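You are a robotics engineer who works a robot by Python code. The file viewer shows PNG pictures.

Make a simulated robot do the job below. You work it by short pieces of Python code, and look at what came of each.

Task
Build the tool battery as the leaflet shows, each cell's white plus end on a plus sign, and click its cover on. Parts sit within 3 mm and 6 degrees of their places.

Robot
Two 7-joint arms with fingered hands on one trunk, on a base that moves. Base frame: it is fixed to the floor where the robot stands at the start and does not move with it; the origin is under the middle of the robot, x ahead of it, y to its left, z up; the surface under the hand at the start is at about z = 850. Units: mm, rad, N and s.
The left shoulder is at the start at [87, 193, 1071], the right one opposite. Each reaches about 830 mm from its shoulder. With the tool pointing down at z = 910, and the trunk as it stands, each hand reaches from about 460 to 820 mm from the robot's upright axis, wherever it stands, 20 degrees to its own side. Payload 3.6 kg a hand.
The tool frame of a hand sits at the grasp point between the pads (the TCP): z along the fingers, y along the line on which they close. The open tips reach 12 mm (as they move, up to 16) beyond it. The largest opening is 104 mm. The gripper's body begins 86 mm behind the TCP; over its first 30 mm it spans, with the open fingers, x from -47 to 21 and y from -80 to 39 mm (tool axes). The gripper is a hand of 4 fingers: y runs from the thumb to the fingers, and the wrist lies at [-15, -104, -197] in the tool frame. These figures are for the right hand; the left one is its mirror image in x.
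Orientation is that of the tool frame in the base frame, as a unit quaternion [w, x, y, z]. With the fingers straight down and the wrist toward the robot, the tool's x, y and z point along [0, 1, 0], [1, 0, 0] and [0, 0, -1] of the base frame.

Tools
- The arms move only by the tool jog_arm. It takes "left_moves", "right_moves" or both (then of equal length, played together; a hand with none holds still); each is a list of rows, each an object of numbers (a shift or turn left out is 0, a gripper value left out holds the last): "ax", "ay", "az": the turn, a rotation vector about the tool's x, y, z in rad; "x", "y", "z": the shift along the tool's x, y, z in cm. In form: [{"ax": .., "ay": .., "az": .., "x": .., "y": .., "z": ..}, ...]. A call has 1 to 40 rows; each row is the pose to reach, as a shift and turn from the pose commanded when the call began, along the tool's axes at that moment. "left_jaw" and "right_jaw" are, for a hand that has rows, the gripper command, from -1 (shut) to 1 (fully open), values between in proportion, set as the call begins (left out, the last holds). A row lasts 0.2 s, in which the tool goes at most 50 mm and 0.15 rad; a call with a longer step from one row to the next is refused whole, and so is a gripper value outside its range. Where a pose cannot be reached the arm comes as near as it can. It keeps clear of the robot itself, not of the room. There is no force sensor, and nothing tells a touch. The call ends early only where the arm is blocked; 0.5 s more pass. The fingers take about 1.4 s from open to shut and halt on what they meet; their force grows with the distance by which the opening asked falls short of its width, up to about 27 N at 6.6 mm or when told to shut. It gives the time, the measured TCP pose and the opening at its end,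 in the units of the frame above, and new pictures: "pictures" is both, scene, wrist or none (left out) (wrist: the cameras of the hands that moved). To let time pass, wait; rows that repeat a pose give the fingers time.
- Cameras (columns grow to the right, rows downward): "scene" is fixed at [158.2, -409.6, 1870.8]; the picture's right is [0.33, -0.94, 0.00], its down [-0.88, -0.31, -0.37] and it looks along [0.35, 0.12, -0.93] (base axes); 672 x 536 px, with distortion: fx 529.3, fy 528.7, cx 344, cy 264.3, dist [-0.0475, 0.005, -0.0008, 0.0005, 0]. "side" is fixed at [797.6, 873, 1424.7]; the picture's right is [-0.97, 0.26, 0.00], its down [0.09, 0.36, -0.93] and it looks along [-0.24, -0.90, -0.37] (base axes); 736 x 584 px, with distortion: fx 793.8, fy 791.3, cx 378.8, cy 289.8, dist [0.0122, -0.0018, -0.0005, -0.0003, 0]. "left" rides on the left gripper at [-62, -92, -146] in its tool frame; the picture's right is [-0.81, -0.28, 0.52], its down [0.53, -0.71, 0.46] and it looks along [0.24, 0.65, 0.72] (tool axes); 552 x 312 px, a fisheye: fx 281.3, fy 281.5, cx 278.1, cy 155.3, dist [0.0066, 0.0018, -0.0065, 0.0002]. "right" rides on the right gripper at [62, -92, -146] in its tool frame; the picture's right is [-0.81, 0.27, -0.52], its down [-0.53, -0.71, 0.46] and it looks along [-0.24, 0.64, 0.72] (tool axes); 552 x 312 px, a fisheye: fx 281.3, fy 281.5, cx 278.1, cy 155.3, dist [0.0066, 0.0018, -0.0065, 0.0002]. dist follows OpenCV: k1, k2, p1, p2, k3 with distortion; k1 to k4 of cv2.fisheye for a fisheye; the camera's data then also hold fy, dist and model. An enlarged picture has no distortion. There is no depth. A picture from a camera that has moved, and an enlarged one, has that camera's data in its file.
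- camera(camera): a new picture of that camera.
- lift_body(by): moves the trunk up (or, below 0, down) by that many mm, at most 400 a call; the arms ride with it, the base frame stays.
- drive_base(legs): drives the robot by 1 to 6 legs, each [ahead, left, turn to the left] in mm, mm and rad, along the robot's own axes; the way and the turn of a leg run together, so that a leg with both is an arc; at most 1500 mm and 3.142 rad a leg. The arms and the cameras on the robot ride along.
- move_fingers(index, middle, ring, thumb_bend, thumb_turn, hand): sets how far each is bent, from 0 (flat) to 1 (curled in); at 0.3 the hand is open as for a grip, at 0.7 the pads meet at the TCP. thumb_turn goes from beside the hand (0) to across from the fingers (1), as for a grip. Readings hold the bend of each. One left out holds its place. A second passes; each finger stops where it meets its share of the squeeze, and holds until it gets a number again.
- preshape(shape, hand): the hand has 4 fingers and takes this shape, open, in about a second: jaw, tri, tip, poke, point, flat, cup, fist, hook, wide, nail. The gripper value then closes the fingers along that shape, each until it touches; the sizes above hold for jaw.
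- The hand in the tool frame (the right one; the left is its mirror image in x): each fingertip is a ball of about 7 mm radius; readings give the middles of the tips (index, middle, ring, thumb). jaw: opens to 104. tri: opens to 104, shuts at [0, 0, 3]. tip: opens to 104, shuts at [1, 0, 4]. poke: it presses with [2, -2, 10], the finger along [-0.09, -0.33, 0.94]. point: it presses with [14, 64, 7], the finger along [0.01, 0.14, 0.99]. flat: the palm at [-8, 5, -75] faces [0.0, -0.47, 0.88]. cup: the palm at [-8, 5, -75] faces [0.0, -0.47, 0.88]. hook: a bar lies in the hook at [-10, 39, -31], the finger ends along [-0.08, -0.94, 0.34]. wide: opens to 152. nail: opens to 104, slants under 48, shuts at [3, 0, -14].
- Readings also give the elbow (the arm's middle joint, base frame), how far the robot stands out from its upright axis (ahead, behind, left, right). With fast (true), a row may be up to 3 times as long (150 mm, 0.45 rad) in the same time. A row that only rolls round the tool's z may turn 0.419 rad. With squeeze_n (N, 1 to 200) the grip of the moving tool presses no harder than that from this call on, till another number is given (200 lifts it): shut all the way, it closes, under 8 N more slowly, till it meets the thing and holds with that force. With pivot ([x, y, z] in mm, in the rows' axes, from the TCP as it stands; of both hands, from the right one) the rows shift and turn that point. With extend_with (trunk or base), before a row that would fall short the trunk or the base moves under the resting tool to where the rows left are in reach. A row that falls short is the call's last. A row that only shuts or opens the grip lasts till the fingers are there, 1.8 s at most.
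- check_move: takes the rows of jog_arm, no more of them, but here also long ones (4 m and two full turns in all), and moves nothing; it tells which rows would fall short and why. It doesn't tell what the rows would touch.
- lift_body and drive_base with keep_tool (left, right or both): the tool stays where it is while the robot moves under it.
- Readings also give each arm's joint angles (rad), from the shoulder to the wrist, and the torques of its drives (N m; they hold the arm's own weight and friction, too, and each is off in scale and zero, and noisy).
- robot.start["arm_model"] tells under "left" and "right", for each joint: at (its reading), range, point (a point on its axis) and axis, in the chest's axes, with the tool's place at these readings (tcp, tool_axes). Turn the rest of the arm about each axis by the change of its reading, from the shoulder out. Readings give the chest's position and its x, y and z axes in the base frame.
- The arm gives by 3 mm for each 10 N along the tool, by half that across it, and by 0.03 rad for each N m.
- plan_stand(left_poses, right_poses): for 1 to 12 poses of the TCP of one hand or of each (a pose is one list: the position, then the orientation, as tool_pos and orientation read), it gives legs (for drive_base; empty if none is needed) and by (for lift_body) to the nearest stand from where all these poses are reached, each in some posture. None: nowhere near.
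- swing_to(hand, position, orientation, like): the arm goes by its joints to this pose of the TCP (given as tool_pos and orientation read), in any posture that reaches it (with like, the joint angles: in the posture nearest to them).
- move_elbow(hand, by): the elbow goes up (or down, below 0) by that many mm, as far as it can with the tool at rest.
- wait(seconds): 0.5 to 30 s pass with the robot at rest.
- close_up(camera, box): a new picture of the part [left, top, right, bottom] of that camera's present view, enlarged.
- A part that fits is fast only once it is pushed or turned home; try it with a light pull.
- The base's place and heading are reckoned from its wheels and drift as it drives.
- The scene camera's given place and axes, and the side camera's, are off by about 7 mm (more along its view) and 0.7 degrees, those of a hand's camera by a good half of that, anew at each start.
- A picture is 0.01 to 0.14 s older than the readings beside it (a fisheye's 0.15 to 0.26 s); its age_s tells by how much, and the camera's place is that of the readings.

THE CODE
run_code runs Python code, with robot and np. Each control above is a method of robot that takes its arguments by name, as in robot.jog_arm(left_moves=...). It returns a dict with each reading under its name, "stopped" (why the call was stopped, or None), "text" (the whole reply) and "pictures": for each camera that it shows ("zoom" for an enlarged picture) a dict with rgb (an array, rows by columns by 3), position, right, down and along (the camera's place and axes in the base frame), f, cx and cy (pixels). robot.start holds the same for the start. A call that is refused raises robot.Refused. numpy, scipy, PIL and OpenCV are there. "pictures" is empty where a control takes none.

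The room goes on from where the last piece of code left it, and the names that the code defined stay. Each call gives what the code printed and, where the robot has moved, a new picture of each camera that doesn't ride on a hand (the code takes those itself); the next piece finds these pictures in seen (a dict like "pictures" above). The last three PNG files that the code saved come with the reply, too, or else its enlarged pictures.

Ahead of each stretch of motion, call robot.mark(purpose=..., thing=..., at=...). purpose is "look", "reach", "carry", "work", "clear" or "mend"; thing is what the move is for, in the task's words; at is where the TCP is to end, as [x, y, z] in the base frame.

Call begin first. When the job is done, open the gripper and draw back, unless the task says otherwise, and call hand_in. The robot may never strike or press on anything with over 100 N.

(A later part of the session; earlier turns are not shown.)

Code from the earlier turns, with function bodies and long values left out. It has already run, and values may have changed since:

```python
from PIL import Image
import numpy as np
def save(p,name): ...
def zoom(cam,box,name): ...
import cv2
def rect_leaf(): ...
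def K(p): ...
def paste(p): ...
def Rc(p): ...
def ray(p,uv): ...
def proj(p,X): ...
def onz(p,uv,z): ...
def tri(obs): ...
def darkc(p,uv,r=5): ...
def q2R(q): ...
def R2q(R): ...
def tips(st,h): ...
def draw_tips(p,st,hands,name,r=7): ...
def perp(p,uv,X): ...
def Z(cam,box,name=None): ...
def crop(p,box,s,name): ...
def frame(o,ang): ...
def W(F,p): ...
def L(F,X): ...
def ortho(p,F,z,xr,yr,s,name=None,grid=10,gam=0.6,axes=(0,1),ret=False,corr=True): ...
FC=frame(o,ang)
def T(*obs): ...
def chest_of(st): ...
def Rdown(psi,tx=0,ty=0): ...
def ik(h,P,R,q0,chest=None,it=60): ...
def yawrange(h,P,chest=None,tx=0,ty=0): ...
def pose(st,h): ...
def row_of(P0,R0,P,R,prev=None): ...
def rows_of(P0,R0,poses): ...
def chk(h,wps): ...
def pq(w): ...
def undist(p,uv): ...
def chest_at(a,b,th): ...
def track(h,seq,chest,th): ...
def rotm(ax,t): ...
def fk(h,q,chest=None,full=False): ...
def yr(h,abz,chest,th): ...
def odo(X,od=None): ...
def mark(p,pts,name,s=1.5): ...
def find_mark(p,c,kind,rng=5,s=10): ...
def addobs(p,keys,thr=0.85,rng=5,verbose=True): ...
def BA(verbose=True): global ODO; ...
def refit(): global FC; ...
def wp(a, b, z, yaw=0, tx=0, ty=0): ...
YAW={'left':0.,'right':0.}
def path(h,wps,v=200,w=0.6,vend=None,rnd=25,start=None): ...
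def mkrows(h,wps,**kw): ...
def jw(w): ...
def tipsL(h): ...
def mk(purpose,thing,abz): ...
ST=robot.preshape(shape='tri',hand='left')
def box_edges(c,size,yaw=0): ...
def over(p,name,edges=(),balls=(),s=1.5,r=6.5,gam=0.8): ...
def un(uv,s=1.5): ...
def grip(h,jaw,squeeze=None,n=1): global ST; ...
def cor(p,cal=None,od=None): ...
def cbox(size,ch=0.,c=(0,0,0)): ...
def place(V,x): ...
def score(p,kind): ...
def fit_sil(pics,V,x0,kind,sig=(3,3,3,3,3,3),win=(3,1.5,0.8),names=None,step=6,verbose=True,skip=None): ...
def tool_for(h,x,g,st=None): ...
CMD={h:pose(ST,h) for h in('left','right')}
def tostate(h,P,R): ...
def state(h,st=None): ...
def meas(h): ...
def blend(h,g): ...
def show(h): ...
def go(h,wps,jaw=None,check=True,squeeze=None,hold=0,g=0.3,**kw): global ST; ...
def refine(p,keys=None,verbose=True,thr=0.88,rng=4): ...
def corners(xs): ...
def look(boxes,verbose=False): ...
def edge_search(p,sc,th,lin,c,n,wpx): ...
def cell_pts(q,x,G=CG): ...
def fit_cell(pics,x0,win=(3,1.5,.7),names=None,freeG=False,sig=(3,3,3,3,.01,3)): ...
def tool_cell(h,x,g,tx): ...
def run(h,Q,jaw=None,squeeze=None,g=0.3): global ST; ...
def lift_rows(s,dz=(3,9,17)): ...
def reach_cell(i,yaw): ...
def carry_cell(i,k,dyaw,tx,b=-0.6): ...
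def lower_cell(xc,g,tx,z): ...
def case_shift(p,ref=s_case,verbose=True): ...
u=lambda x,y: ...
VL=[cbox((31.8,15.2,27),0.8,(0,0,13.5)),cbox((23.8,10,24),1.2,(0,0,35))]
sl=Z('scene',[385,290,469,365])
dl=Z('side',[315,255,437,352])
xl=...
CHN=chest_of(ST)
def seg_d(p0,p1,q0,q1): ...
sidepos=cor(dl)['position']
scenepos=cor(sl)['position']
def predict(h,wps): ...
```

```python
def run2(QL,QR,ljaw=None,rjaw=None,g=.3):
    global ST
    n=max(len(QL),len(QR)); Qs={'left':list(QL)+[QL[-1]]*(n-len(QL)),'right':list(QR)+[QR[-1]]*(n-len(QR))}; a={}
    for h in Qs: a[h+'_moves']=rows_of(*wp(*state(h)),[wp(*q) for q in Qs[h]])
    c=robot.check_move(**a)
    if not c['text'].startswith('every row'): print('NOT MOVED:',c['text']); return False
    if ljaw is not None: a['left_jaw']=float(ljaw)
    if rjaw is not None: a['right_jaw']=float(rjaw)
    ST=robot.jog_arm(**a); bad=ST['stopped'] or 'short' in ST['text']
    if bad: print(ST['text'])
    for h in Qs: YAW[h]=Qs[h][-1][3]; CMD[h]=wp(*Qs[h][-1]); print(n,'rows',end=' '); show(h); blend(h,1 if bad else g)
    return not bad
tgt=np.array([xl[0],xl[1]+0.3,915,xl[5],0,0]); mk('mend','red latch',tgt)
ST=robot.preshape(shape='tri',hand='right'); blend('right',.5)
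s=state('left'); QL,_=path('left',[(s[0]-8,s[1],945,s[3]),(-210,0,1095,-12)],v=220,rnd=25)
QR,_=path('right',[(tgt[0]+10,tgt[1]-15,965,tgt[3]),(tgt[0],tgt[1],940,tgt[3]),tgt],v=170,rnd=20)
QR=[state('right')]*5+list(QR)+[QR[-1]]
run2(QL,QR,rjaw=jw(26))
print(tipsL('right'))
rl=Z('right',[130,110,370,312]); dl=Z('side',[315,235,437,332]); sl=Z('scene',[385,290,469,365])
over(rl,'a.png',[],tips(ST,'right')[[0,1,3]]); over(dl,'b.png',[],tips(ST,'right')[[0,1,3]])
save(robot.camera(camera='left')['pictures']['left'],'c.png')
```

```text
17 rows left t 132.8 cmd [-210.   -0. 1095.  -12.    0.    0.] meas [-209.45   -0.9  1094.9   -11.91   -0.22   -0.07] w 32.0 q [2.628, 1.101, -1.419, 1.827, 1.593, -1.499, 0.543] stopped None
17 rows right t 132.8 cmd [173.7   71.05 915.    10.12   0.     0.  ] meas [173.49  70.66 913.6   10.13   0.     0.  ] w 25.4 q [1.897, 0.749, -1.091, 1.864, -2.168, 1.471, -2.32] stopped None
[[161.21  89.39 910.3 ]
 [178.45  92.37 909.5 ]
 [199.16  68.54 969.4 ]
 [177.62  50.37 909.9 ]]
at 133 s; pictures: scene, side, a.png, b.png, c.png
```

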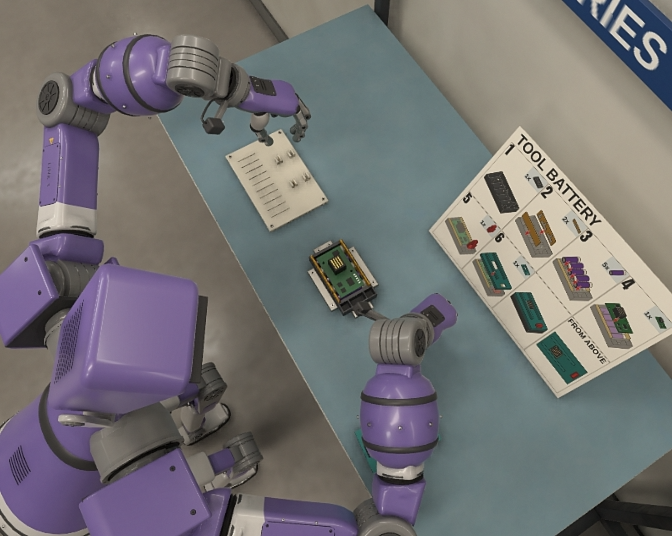

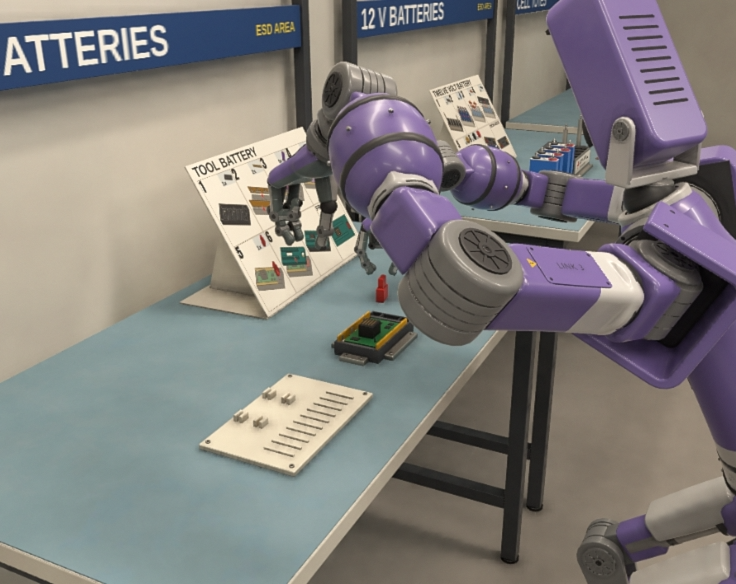

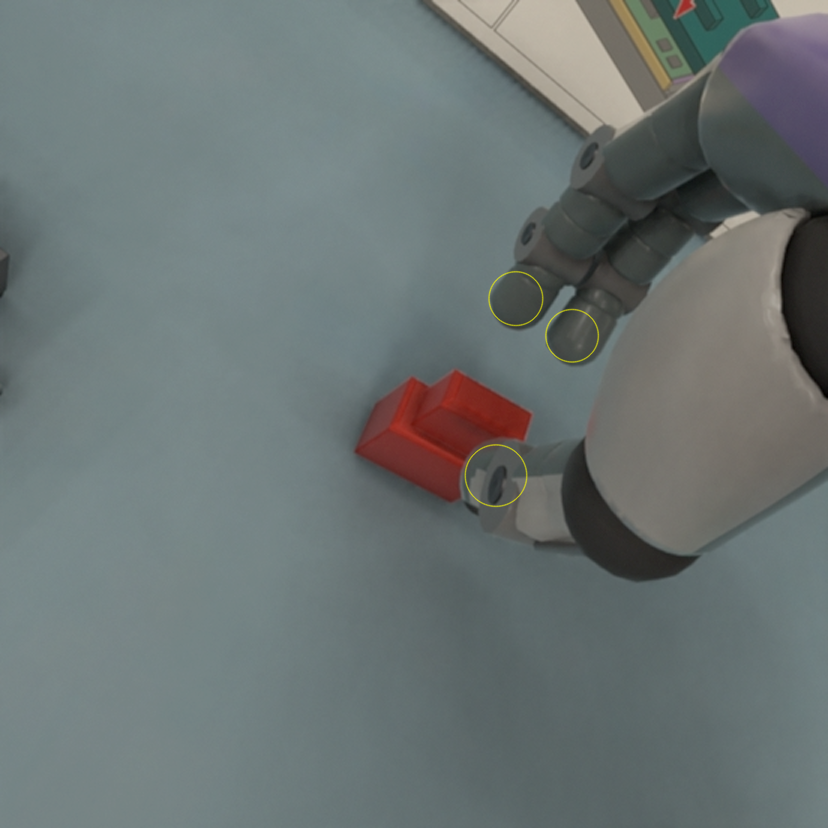

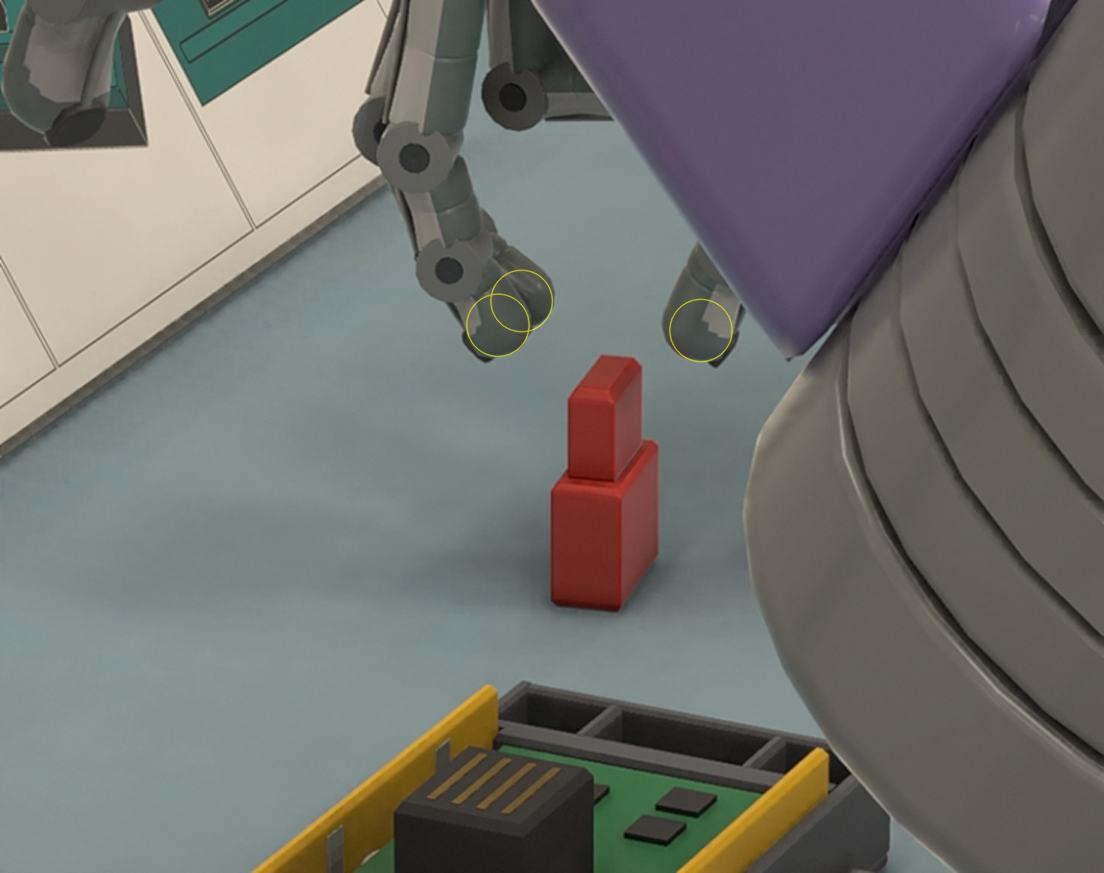

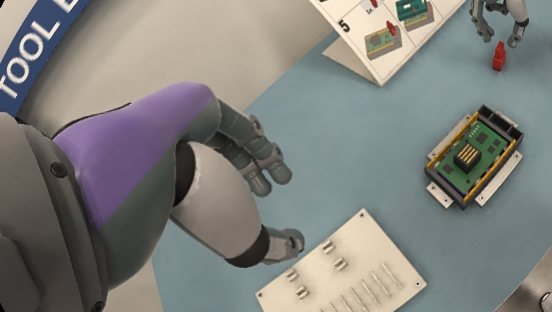

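```python
ll=Z('left',[420,20,545,145]); refine(ll); refine(dl,thr=.78)
xl=fit_sil([ll,dl,rl],VL,xl,'red',sig=(3,3,.5,.1,.1,3))
mk('reach','red latch',(xl[0],xl[1],893))
go('right',[(xl[0],xl[1]+.3,893.5,xl[5])],v=60)
grip('right',-1,8); print(tipsL('right'))
rl=Z('right',[130,110,370,312],'a.png'); dl=Z('side',[315,235,437,332],'b.png'); ll=Z('left',[420,20,545,145]); refine(ll); refine(dl,thr=.78)
xl2=fit_sil([ll,dl],VL,xl,'red',sig=(3,3,1,3,3,3))
```

```text
left 3 marks shift [ 2.13  1.89 -0.71] rot [ 0.4  -0.58 -0.46] case None rms 0.02
no marks side
fit [173.59  70.76 850.98   0.4   -0.07  10.07] n [33, 67, 38] med 0.14 mean -0.09 sd [0.12 0.07 0.11 0.1  0.21 0.2 ]
5 rows right t 134.1 cmd [173.59  71.06 893.5   10.07   0.     0.  ] meas [173.85  70.7  891.5   10.13   0.     0.  ] w 25.4 q [1.859, 0.754, -1.11, 1.868, -2.204, 1.435, -2.309] stopped None
right t 135.8 cmd [173.67  70.95 892.9   10.09   0.     0.  ] meas [173.91  70.63 891.4   10.13   0.     0.  ] w 4.7 q [1.859, 0.754, -1.108, 1.868, -2.204, 1.435, -2.309] stopped None
[[9.1, 8.9, 4.0], [-8.7, 10.0, 3.9], [-24.8, -7.3, -61.0], [0.5, -11.1, 3.3]]
[[163.39  77.79 887.4 ]
 [180.72  82.   887.5 ]
 [199.61  67.8  952.4 ]
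 [175.37  59.61 888.1 ]]
left 3 marks shift [ 2.03  1.89 -0.72] rot [ 0.4  -0.57 -0.46] case None rms 0.02
no marks side
fit [173.36  70.11 851.75  -1.75  -0.95  10.48] n [29, 57] med 0.07 mean -0.07 sd [0.3  0.14 0.19 0.2  0.53 0.22]
at 136 s; pictures: scene, side, a.png, b.png
```

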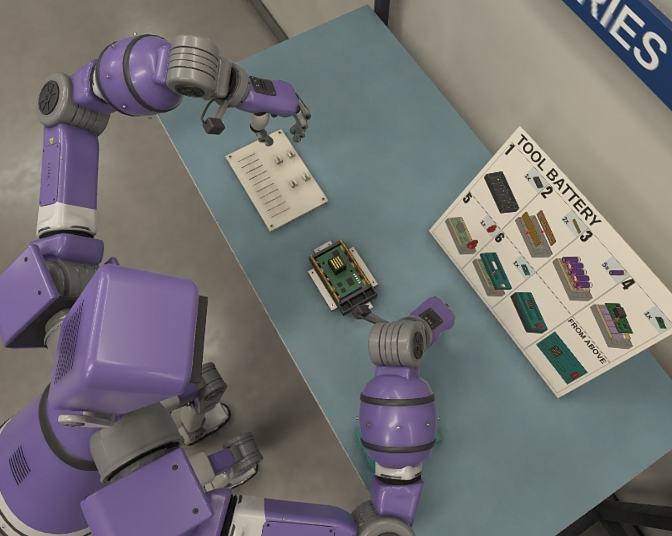

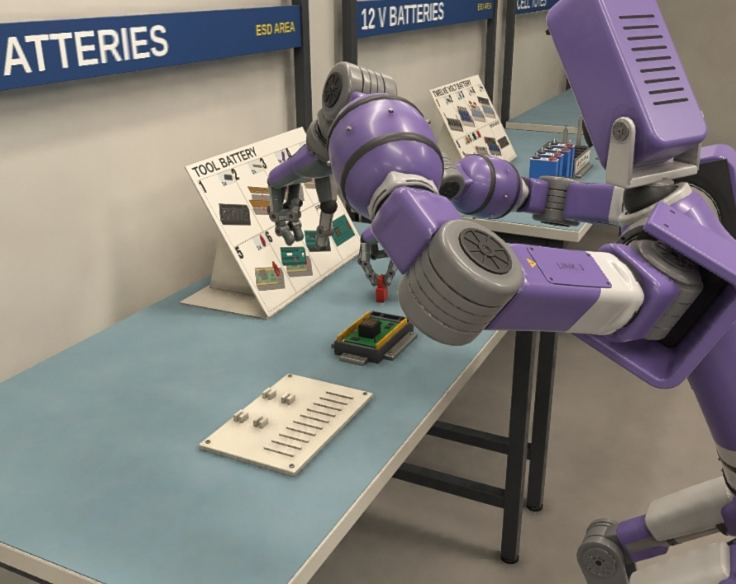

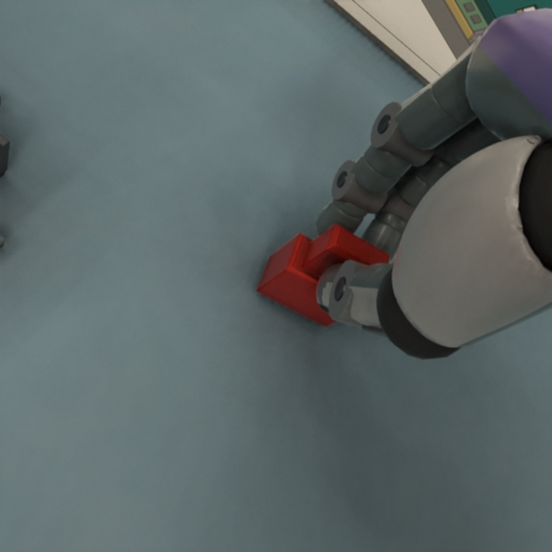

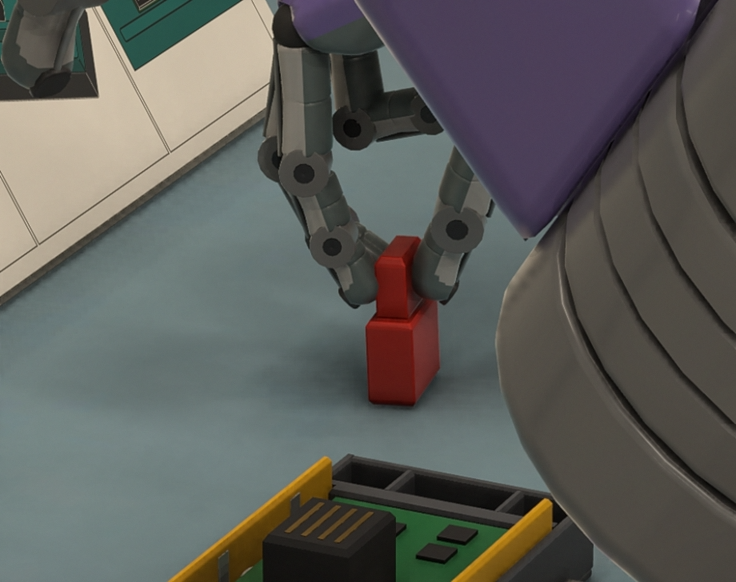

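```python
x=np.array([173.5,70.4,851.4,0,0,10.3])
t=tool_for('right',x,np.array([58.4,-0.45,879,0,0,-90])); print(t); mk('carry','red latch',t)
s=state('right'); Q0=lift_rows(s,(3,10,20)); up=t.copy(); up[2]+=14
Q,_=path('right',[(s[0]-3,s[1],up[2],s[3]-4,0,0),up,t],start=Q0[-1],rnd=14,v=140,w=.68)
run('right',Q0+list(Q)+[Q[-1]]); print(ST['right_fingertips'])
BXR=[('right',[130,110,370,312]),('left',[420,70,545,215]),('scene',[300,245,400,335]),('side',[315,275,437,372])]
ps=look(BXR,True)
xl2=fit_sil(ps,VL,np.array([58.4,-0.45,879,0,0,-90]),'red',win=(3,1.5,.8),names=['a.png','x.png','b.png','c.png'])
```

```text
[ 58.91  -0.72 920.5  -90.21   0.     0.  ]
21 rows right t 140.5 cmd [ 58.91  -0.72 920.5  -90.21   0.     0.  ] meas [ 59.4   -0.74 921.   -90.21   0.11  -0.04] w 4.3 q [2.553, 0.003, -1.95, 1.344, -1.318, 1.925, -0.367] stopped None
[[8.8, 9.0, 4.1], [-8.9, 9.7, 3.9], [-24.9, -4.4, -65.9], [0.5, -11.1, 3.3]]
right 3 marks shift [0.95 2.37 0.18] rot [-0.15 -1.42 -1.03] case None rms 0.04
left 5 marks shift [ 1.81  1.74 -1.8 ] rot [ 0.49 -0.25 -0.18] case None rms 0.03
no marks scene
side 4 marks shift [-0.09 -0.07 -0.03] rot [-0.07 -0.09 -0.03] case None rms 0.05
fit [ 57.    -0.56 879.36  -2.48  -0.28 -89.64] n [42, 37, 0, 64] med 0.16 mean -0.01 sd [0.1  0.1  0.08 0.26 0.28 0.44]
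at 141 s; pictures: scene, side, x.png, b.png, c.png
```

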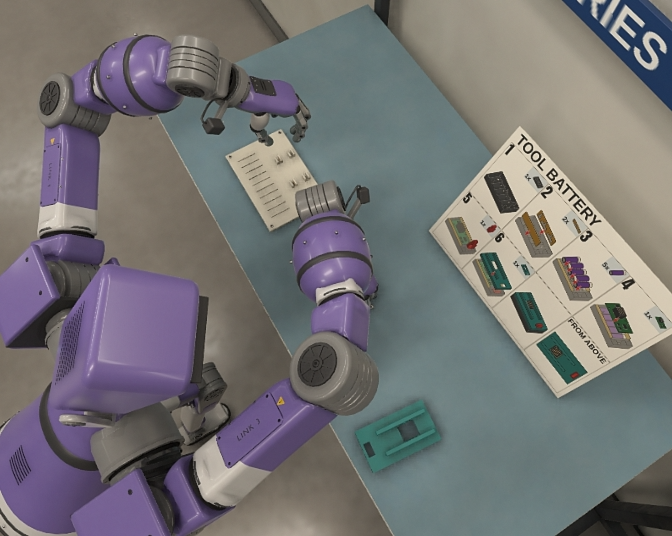

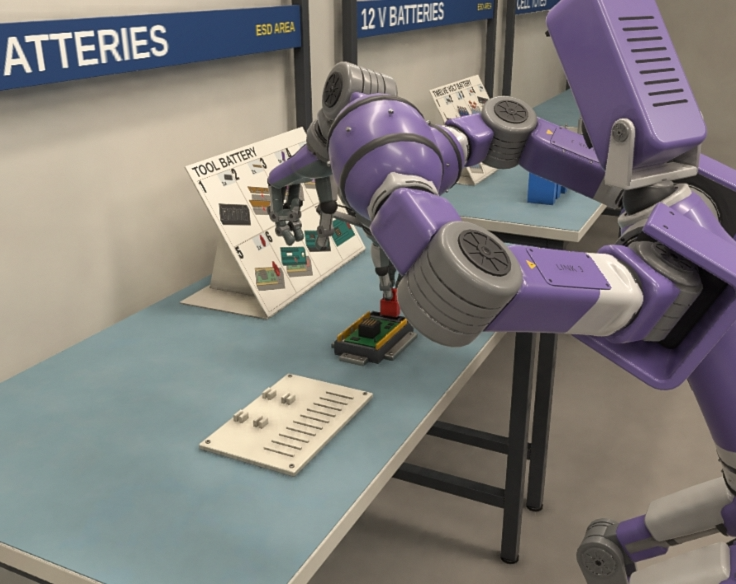

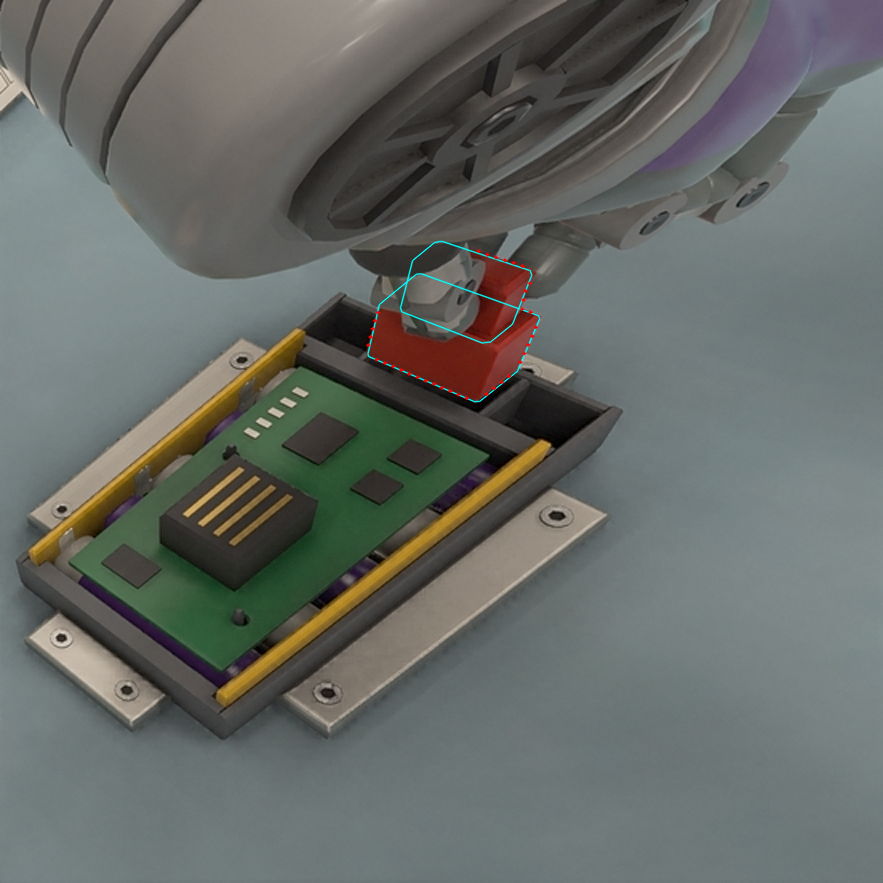

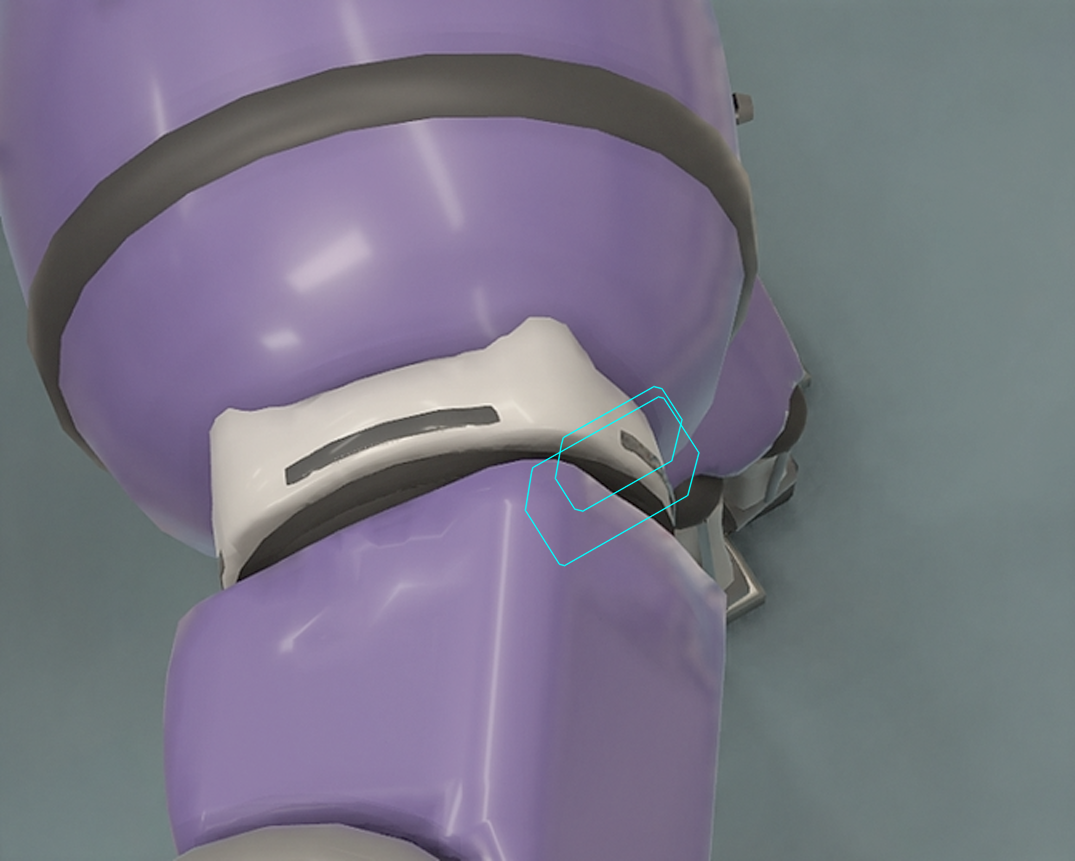

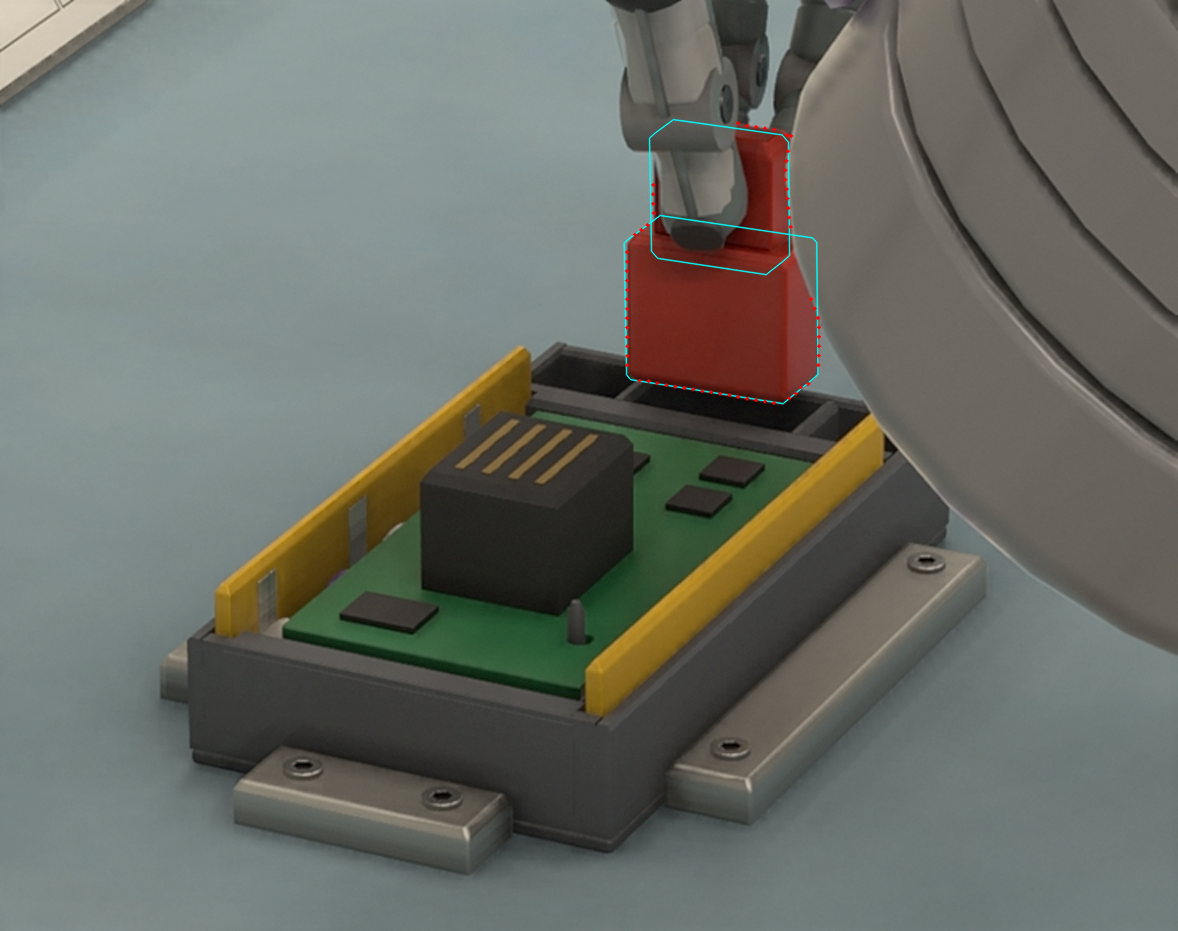

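```python
print(state('right'), meas('right'))
print(xl2)
```

```text
[ 59.06  -0.72 920.65 -90.21   0.03  -0.01] [ 59.4   -0.74 921.   -90.21   0.11  -0.04]
[ 57.    -0.56 879.36  -2.48  -0.28 -89.64]
at 141 s; pictures: none, as the robot has not moved
```

```python
pics=look(BXR)
xl3=fit_sil(pics,VL,xl2,'red',names=['a.png','b.png','c.png','d.png'])
case_shift(pics[2])
im=[cv2.resize(np.array(Image.open(n)),(700,560)) for n in ['a.png','b.png','c.png','d.png']]
Image.fromarray(np.vstack([np.hstack(im[:2]),np.hstack(im[2:])])).save('m.png')
import os
for n in ['a.png','b.png','c.png','d.png']: os.remove(n)
print(tool_for('right',xl3,[58.4,-0.45,875.5,0,0,-90]))
```

```text
no marks scene
fit [ 56.98  -0.55 879.36  -2.58  -0.15 -89.61] n [42, 37, 0, 64] med 0.15 mean -0.03 sd [0.1  0.1  0.08 0.27 0.31 0.43]
[[2.1, -2.6, 0.05], [-2.1, -2.5, 0.03], [-3.0, 2.4, 0.15], [3.0, -3.0, 0.0]]
[ 59.36  -1.89 916.81 -90.61  -1.5    1.74]
at 141 s; pictures: m.png
```

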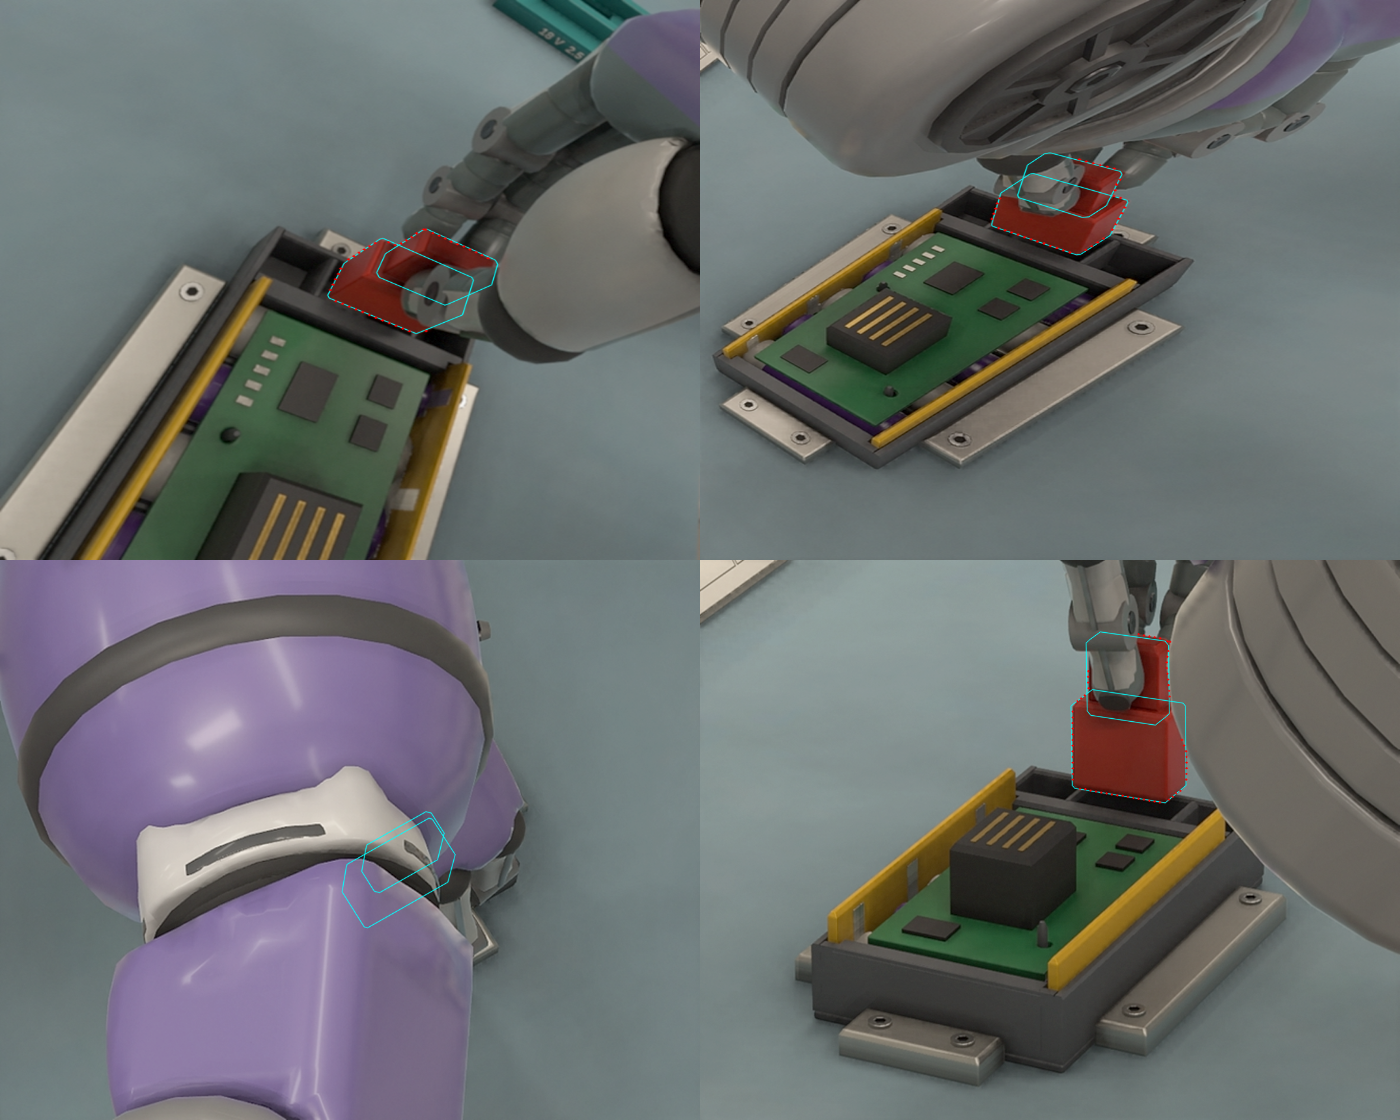

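```python
s=tool_for('right',xl3,[58.4,-0.45,875.3,0,0,-90])
go('right',[s],v=20,w=0.15,hold=1)
pics=look([BXR[0],BXR[1],BXR[3]])
xl4=fit_sil(pics,VL,[58.4,-0.45,875.3,0,0,-90],'red',names=['a.png','b.png','d.png'])
def mosaic(names,name='m.png',sz=(700,560),cols=2):
    im=[cv2.resize(np.array(Image.open(n).convert('RGB')),sz) for n in names]
    while len(im)%cols: im.append(np.zeros_like(im[0]))
    Image.fromarray(np.vstack([np.hstack(im[i:i+cols]) for i in range(0,len(im),cols)])).save(name)
    for n in names: os.remove(n)
mosaic(['a.png','b.png','d.png'])
```

```text
5 rows right t 141.6 cmd [ 59.36  -1.89 916.61 -90.64  -1.5    1.74] meas [ 59.1   -1.78 915.6  -90.6   -1.47   1.65] w 4.3 q [2.55, -0.012, -1.965, 1.356, -1.333, 1.925, -0.328] stopped None
fit [ 58.37   0.26 875.17   0.65  -0.1  -89.47] n [41, 31, 66] med 0.14 mean -0.00 sd [0.12 0.1  0.1  0.29 0.24 0.58]
at 142 s; pictures: scene, side, m.png
```

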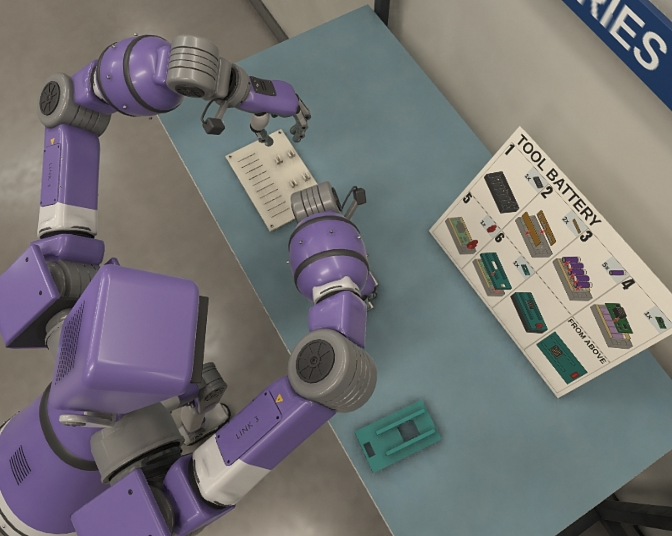

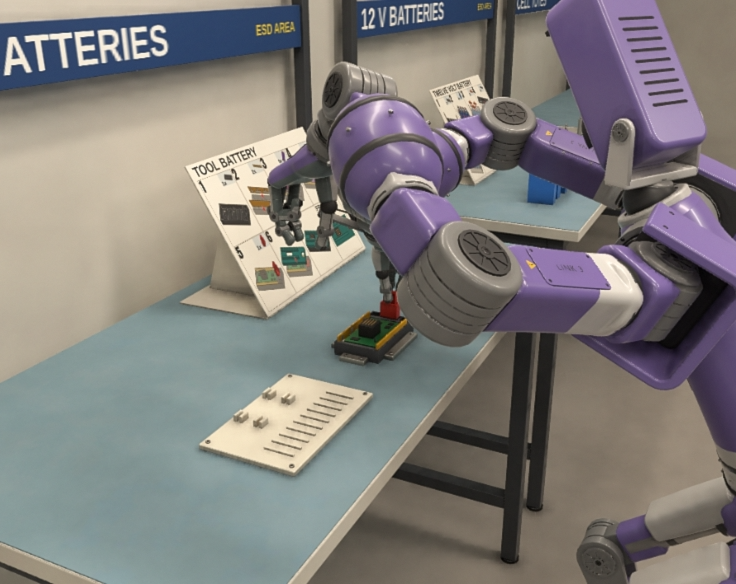

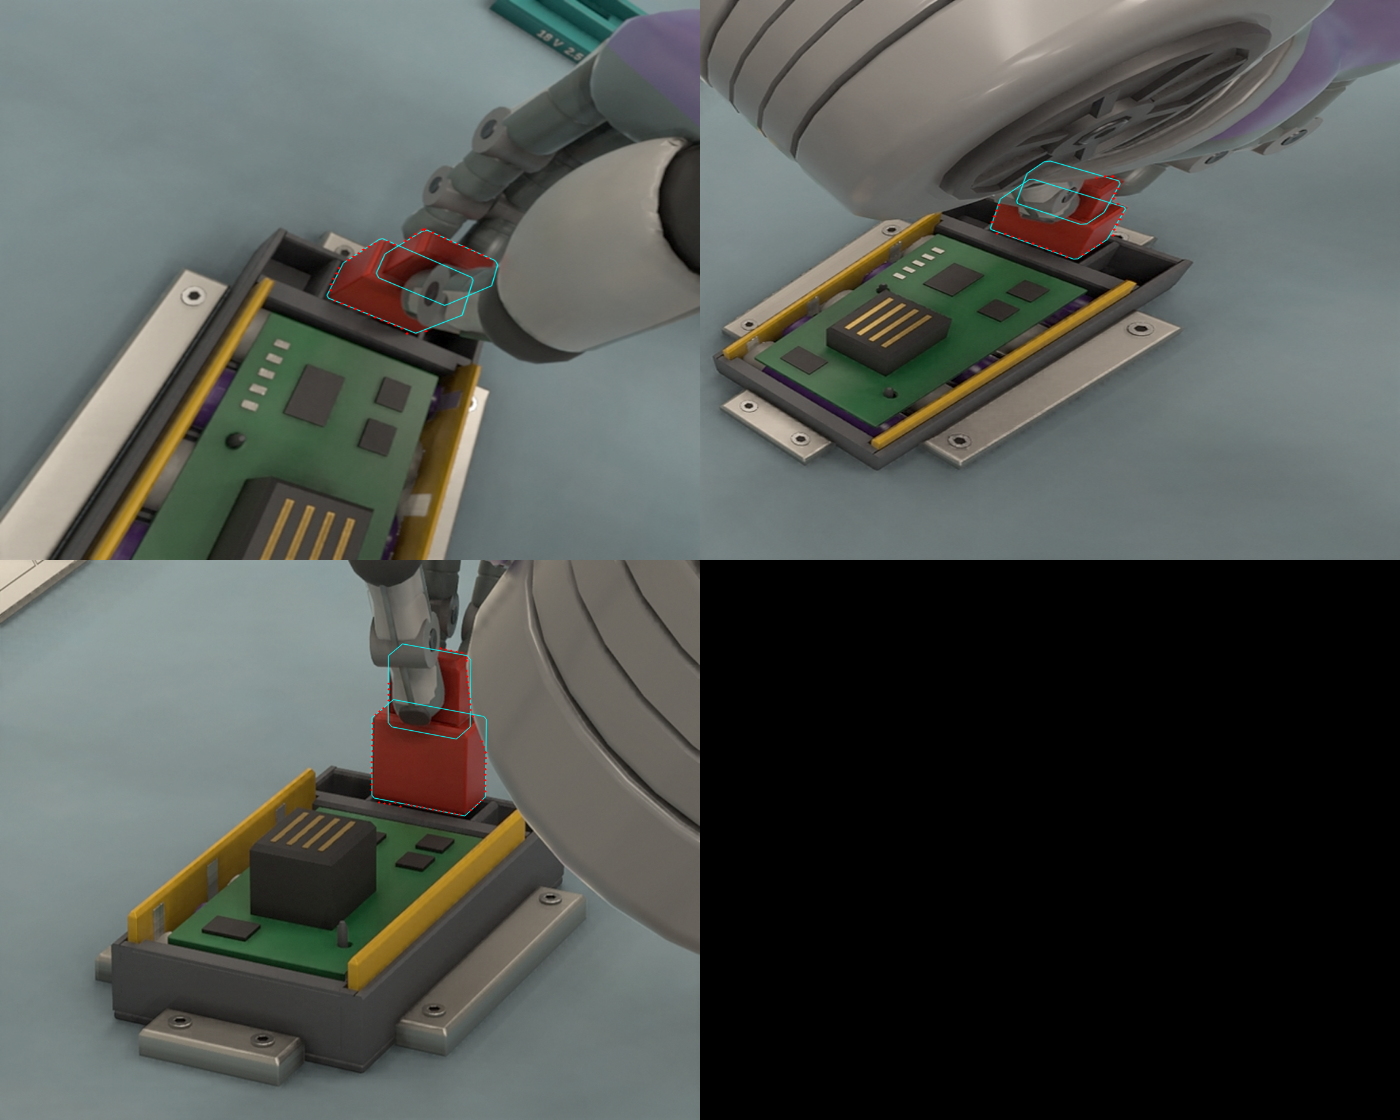

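```python
s0=tool_for('right',xl4,[58.4,-0.45,874.8,0,0,-90]); 
s1=s0.copy(); s1[2]-=7
print(s0)
go('right',[s0,s1],v=18,w=0.15,hold=1,rnd=1,g=0.1)
pics=look([BXR[0],BXR[1],BXR[3]])
VLt=VL[1] if isinstance(VL,list) else VL
xl5=fit_sil(pics,VL,[58.4,-0.45,868,0,0,-90],'red',names=['a.png','b.png','d.png'],skip=lambda p,a,b: a[2]<2 and b[2]<2)
mosaic(['a.png','b.png','d.png'])
```

```text
[ 59.63  -2.32 915.94 -91.17  -1.02   1.35]
6 rows right t 142.9 cmd [ 59.63  -2.32 908.94 -91.18  -1.02   1.35] meas [ 59.33  -1.58 909.9  -91.11  -1.46   1.65] w 4.3 q [2.539, -0.012, -1.969, 1.358, -1.335, 1.918, -0.312] stopped None
fit [ 58.94  -0.81 868.42   0.14  -1.48 -90.68] n [23, 13, 47] med 0.25 mean -0.01 sd [0.35 0.19 0.17 0.63 0.38 0.98]
at 143 s; pictures: scene, side, m.png
```

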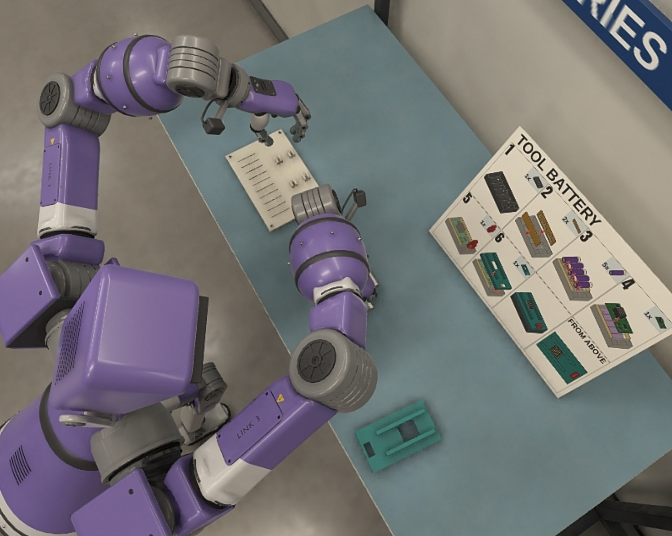

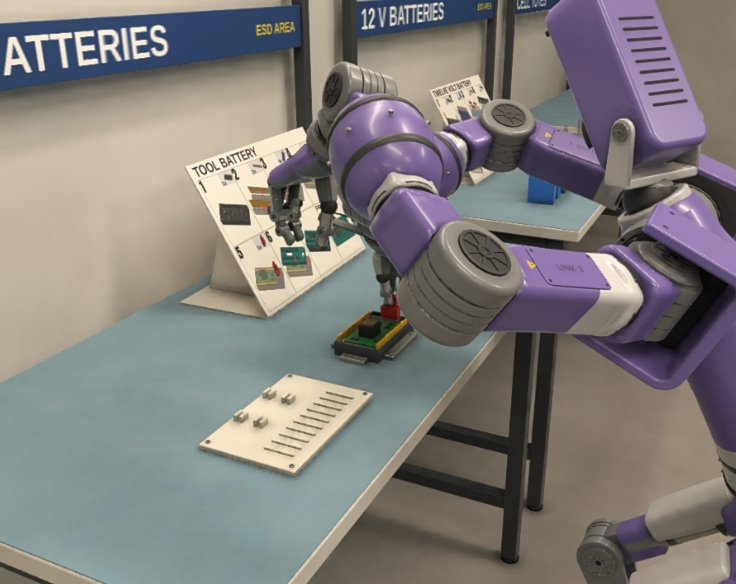

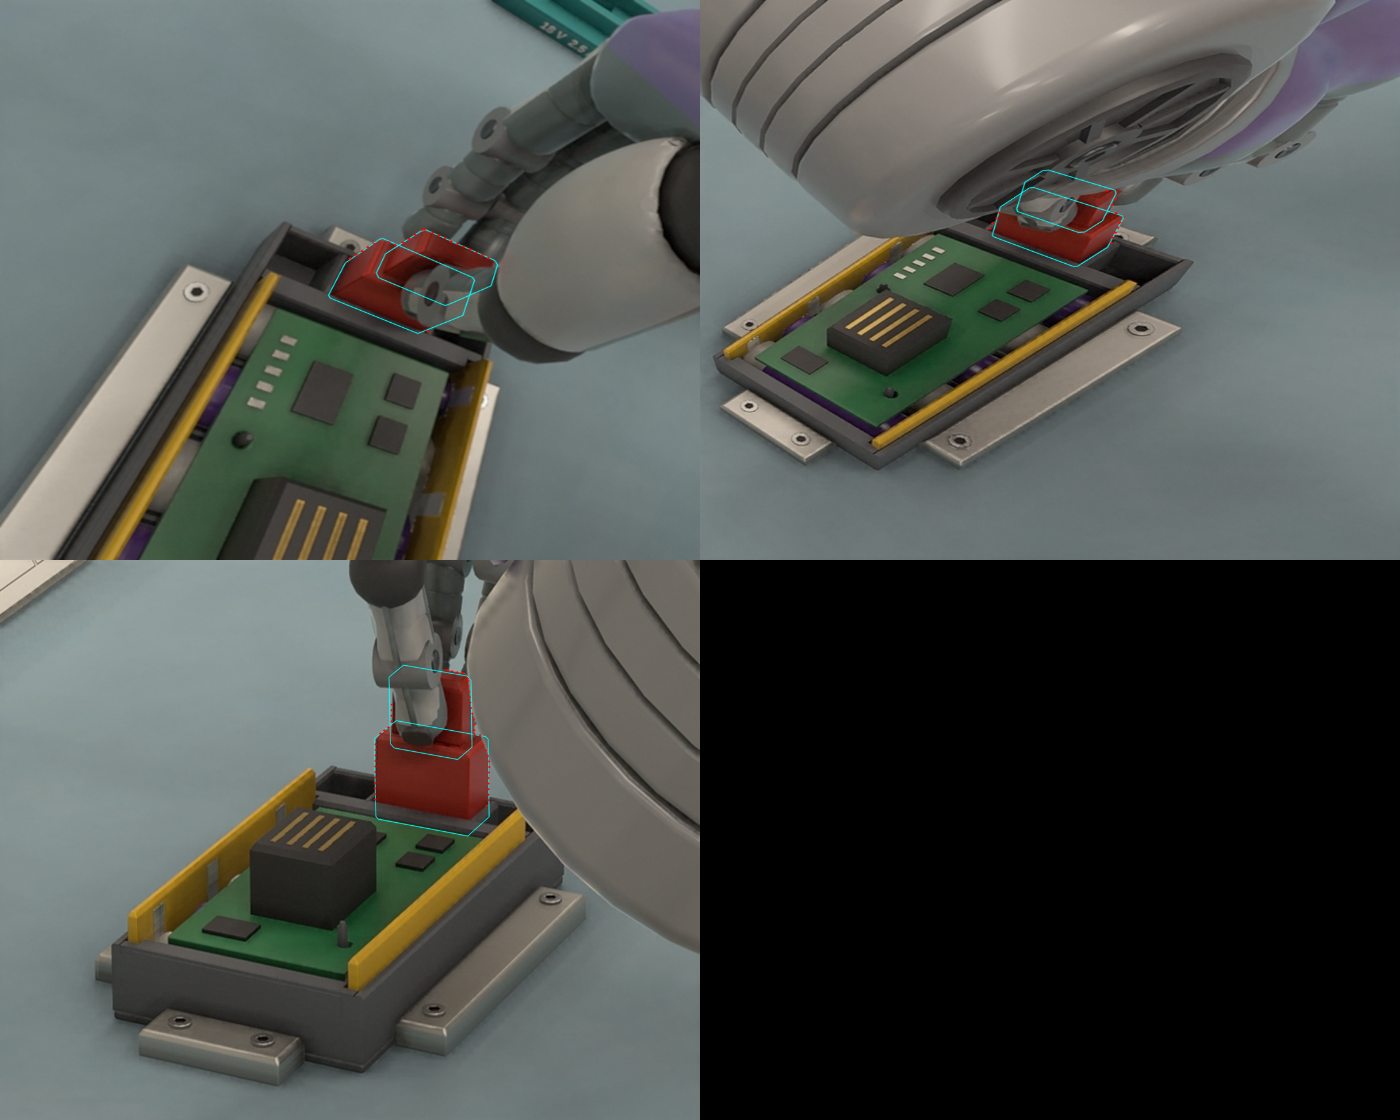

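```python
s=state('right'); s1=s+[-0.2,0.3,-14.6,0.2,0,0]
go('right',[s1],v=25,w=0.15,hold=1,g=0.0)
pics=look([BXR[0],BXR[1],BXR[3]])
xl6=fit_sil(pics,VL,[58.4,-0.45,854.3,0,0,-90],'red',names=['a.png','b.png','d.png'],skip=lambda p,a,b: a[2]<20 or b[2]<20)
mosaic(['a.png','b.png','d.png'])
print(ST['right_torques'] if 'right_torques' in ST else list(ST.keys()))
```

```text
7 rows right t 144.4 cmd [ 59.4   -1.94 894.43 -90.99  -1.06   1.38] meas [ 60.1   -0.01 894.9  -91.11  -1.46   1.65] w 4.3 q [2.513, -0.016, -1.981, 1.361, -1.351, 1.899, -0.3] stopped None
fit [ 58.58  -1.02 854.47  -1.21  -0.33 -90.79] n [18, 2, 24] med 0.09 mean 0.04 sd [0.33 0.35 0.14 0.6  0.51 0.71]
['stopped', 'text', 'time', 'left_tool_pos', 'left_orientation', 'left_grip_width', 'left_shape', 'left_bend', 'left_fingertips', 'left_joint angles', 'left_joint torques', 'left_elbow', 'right_tool_pos', 'right_orientation', 'right_grip_width', 'right_shape', 'right_bend', 'right_fingertips', 'right_joint angles', 'right_joint torques', 'right_elbow', "right joints allow a turn about the tool's z of", 'trunk travel left (down, up)', 'robot x, y, heading', 'stands out', 'chest position', 'chest axes', 'pictures']
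at 144 s; pictures: scene, side, m.png
```

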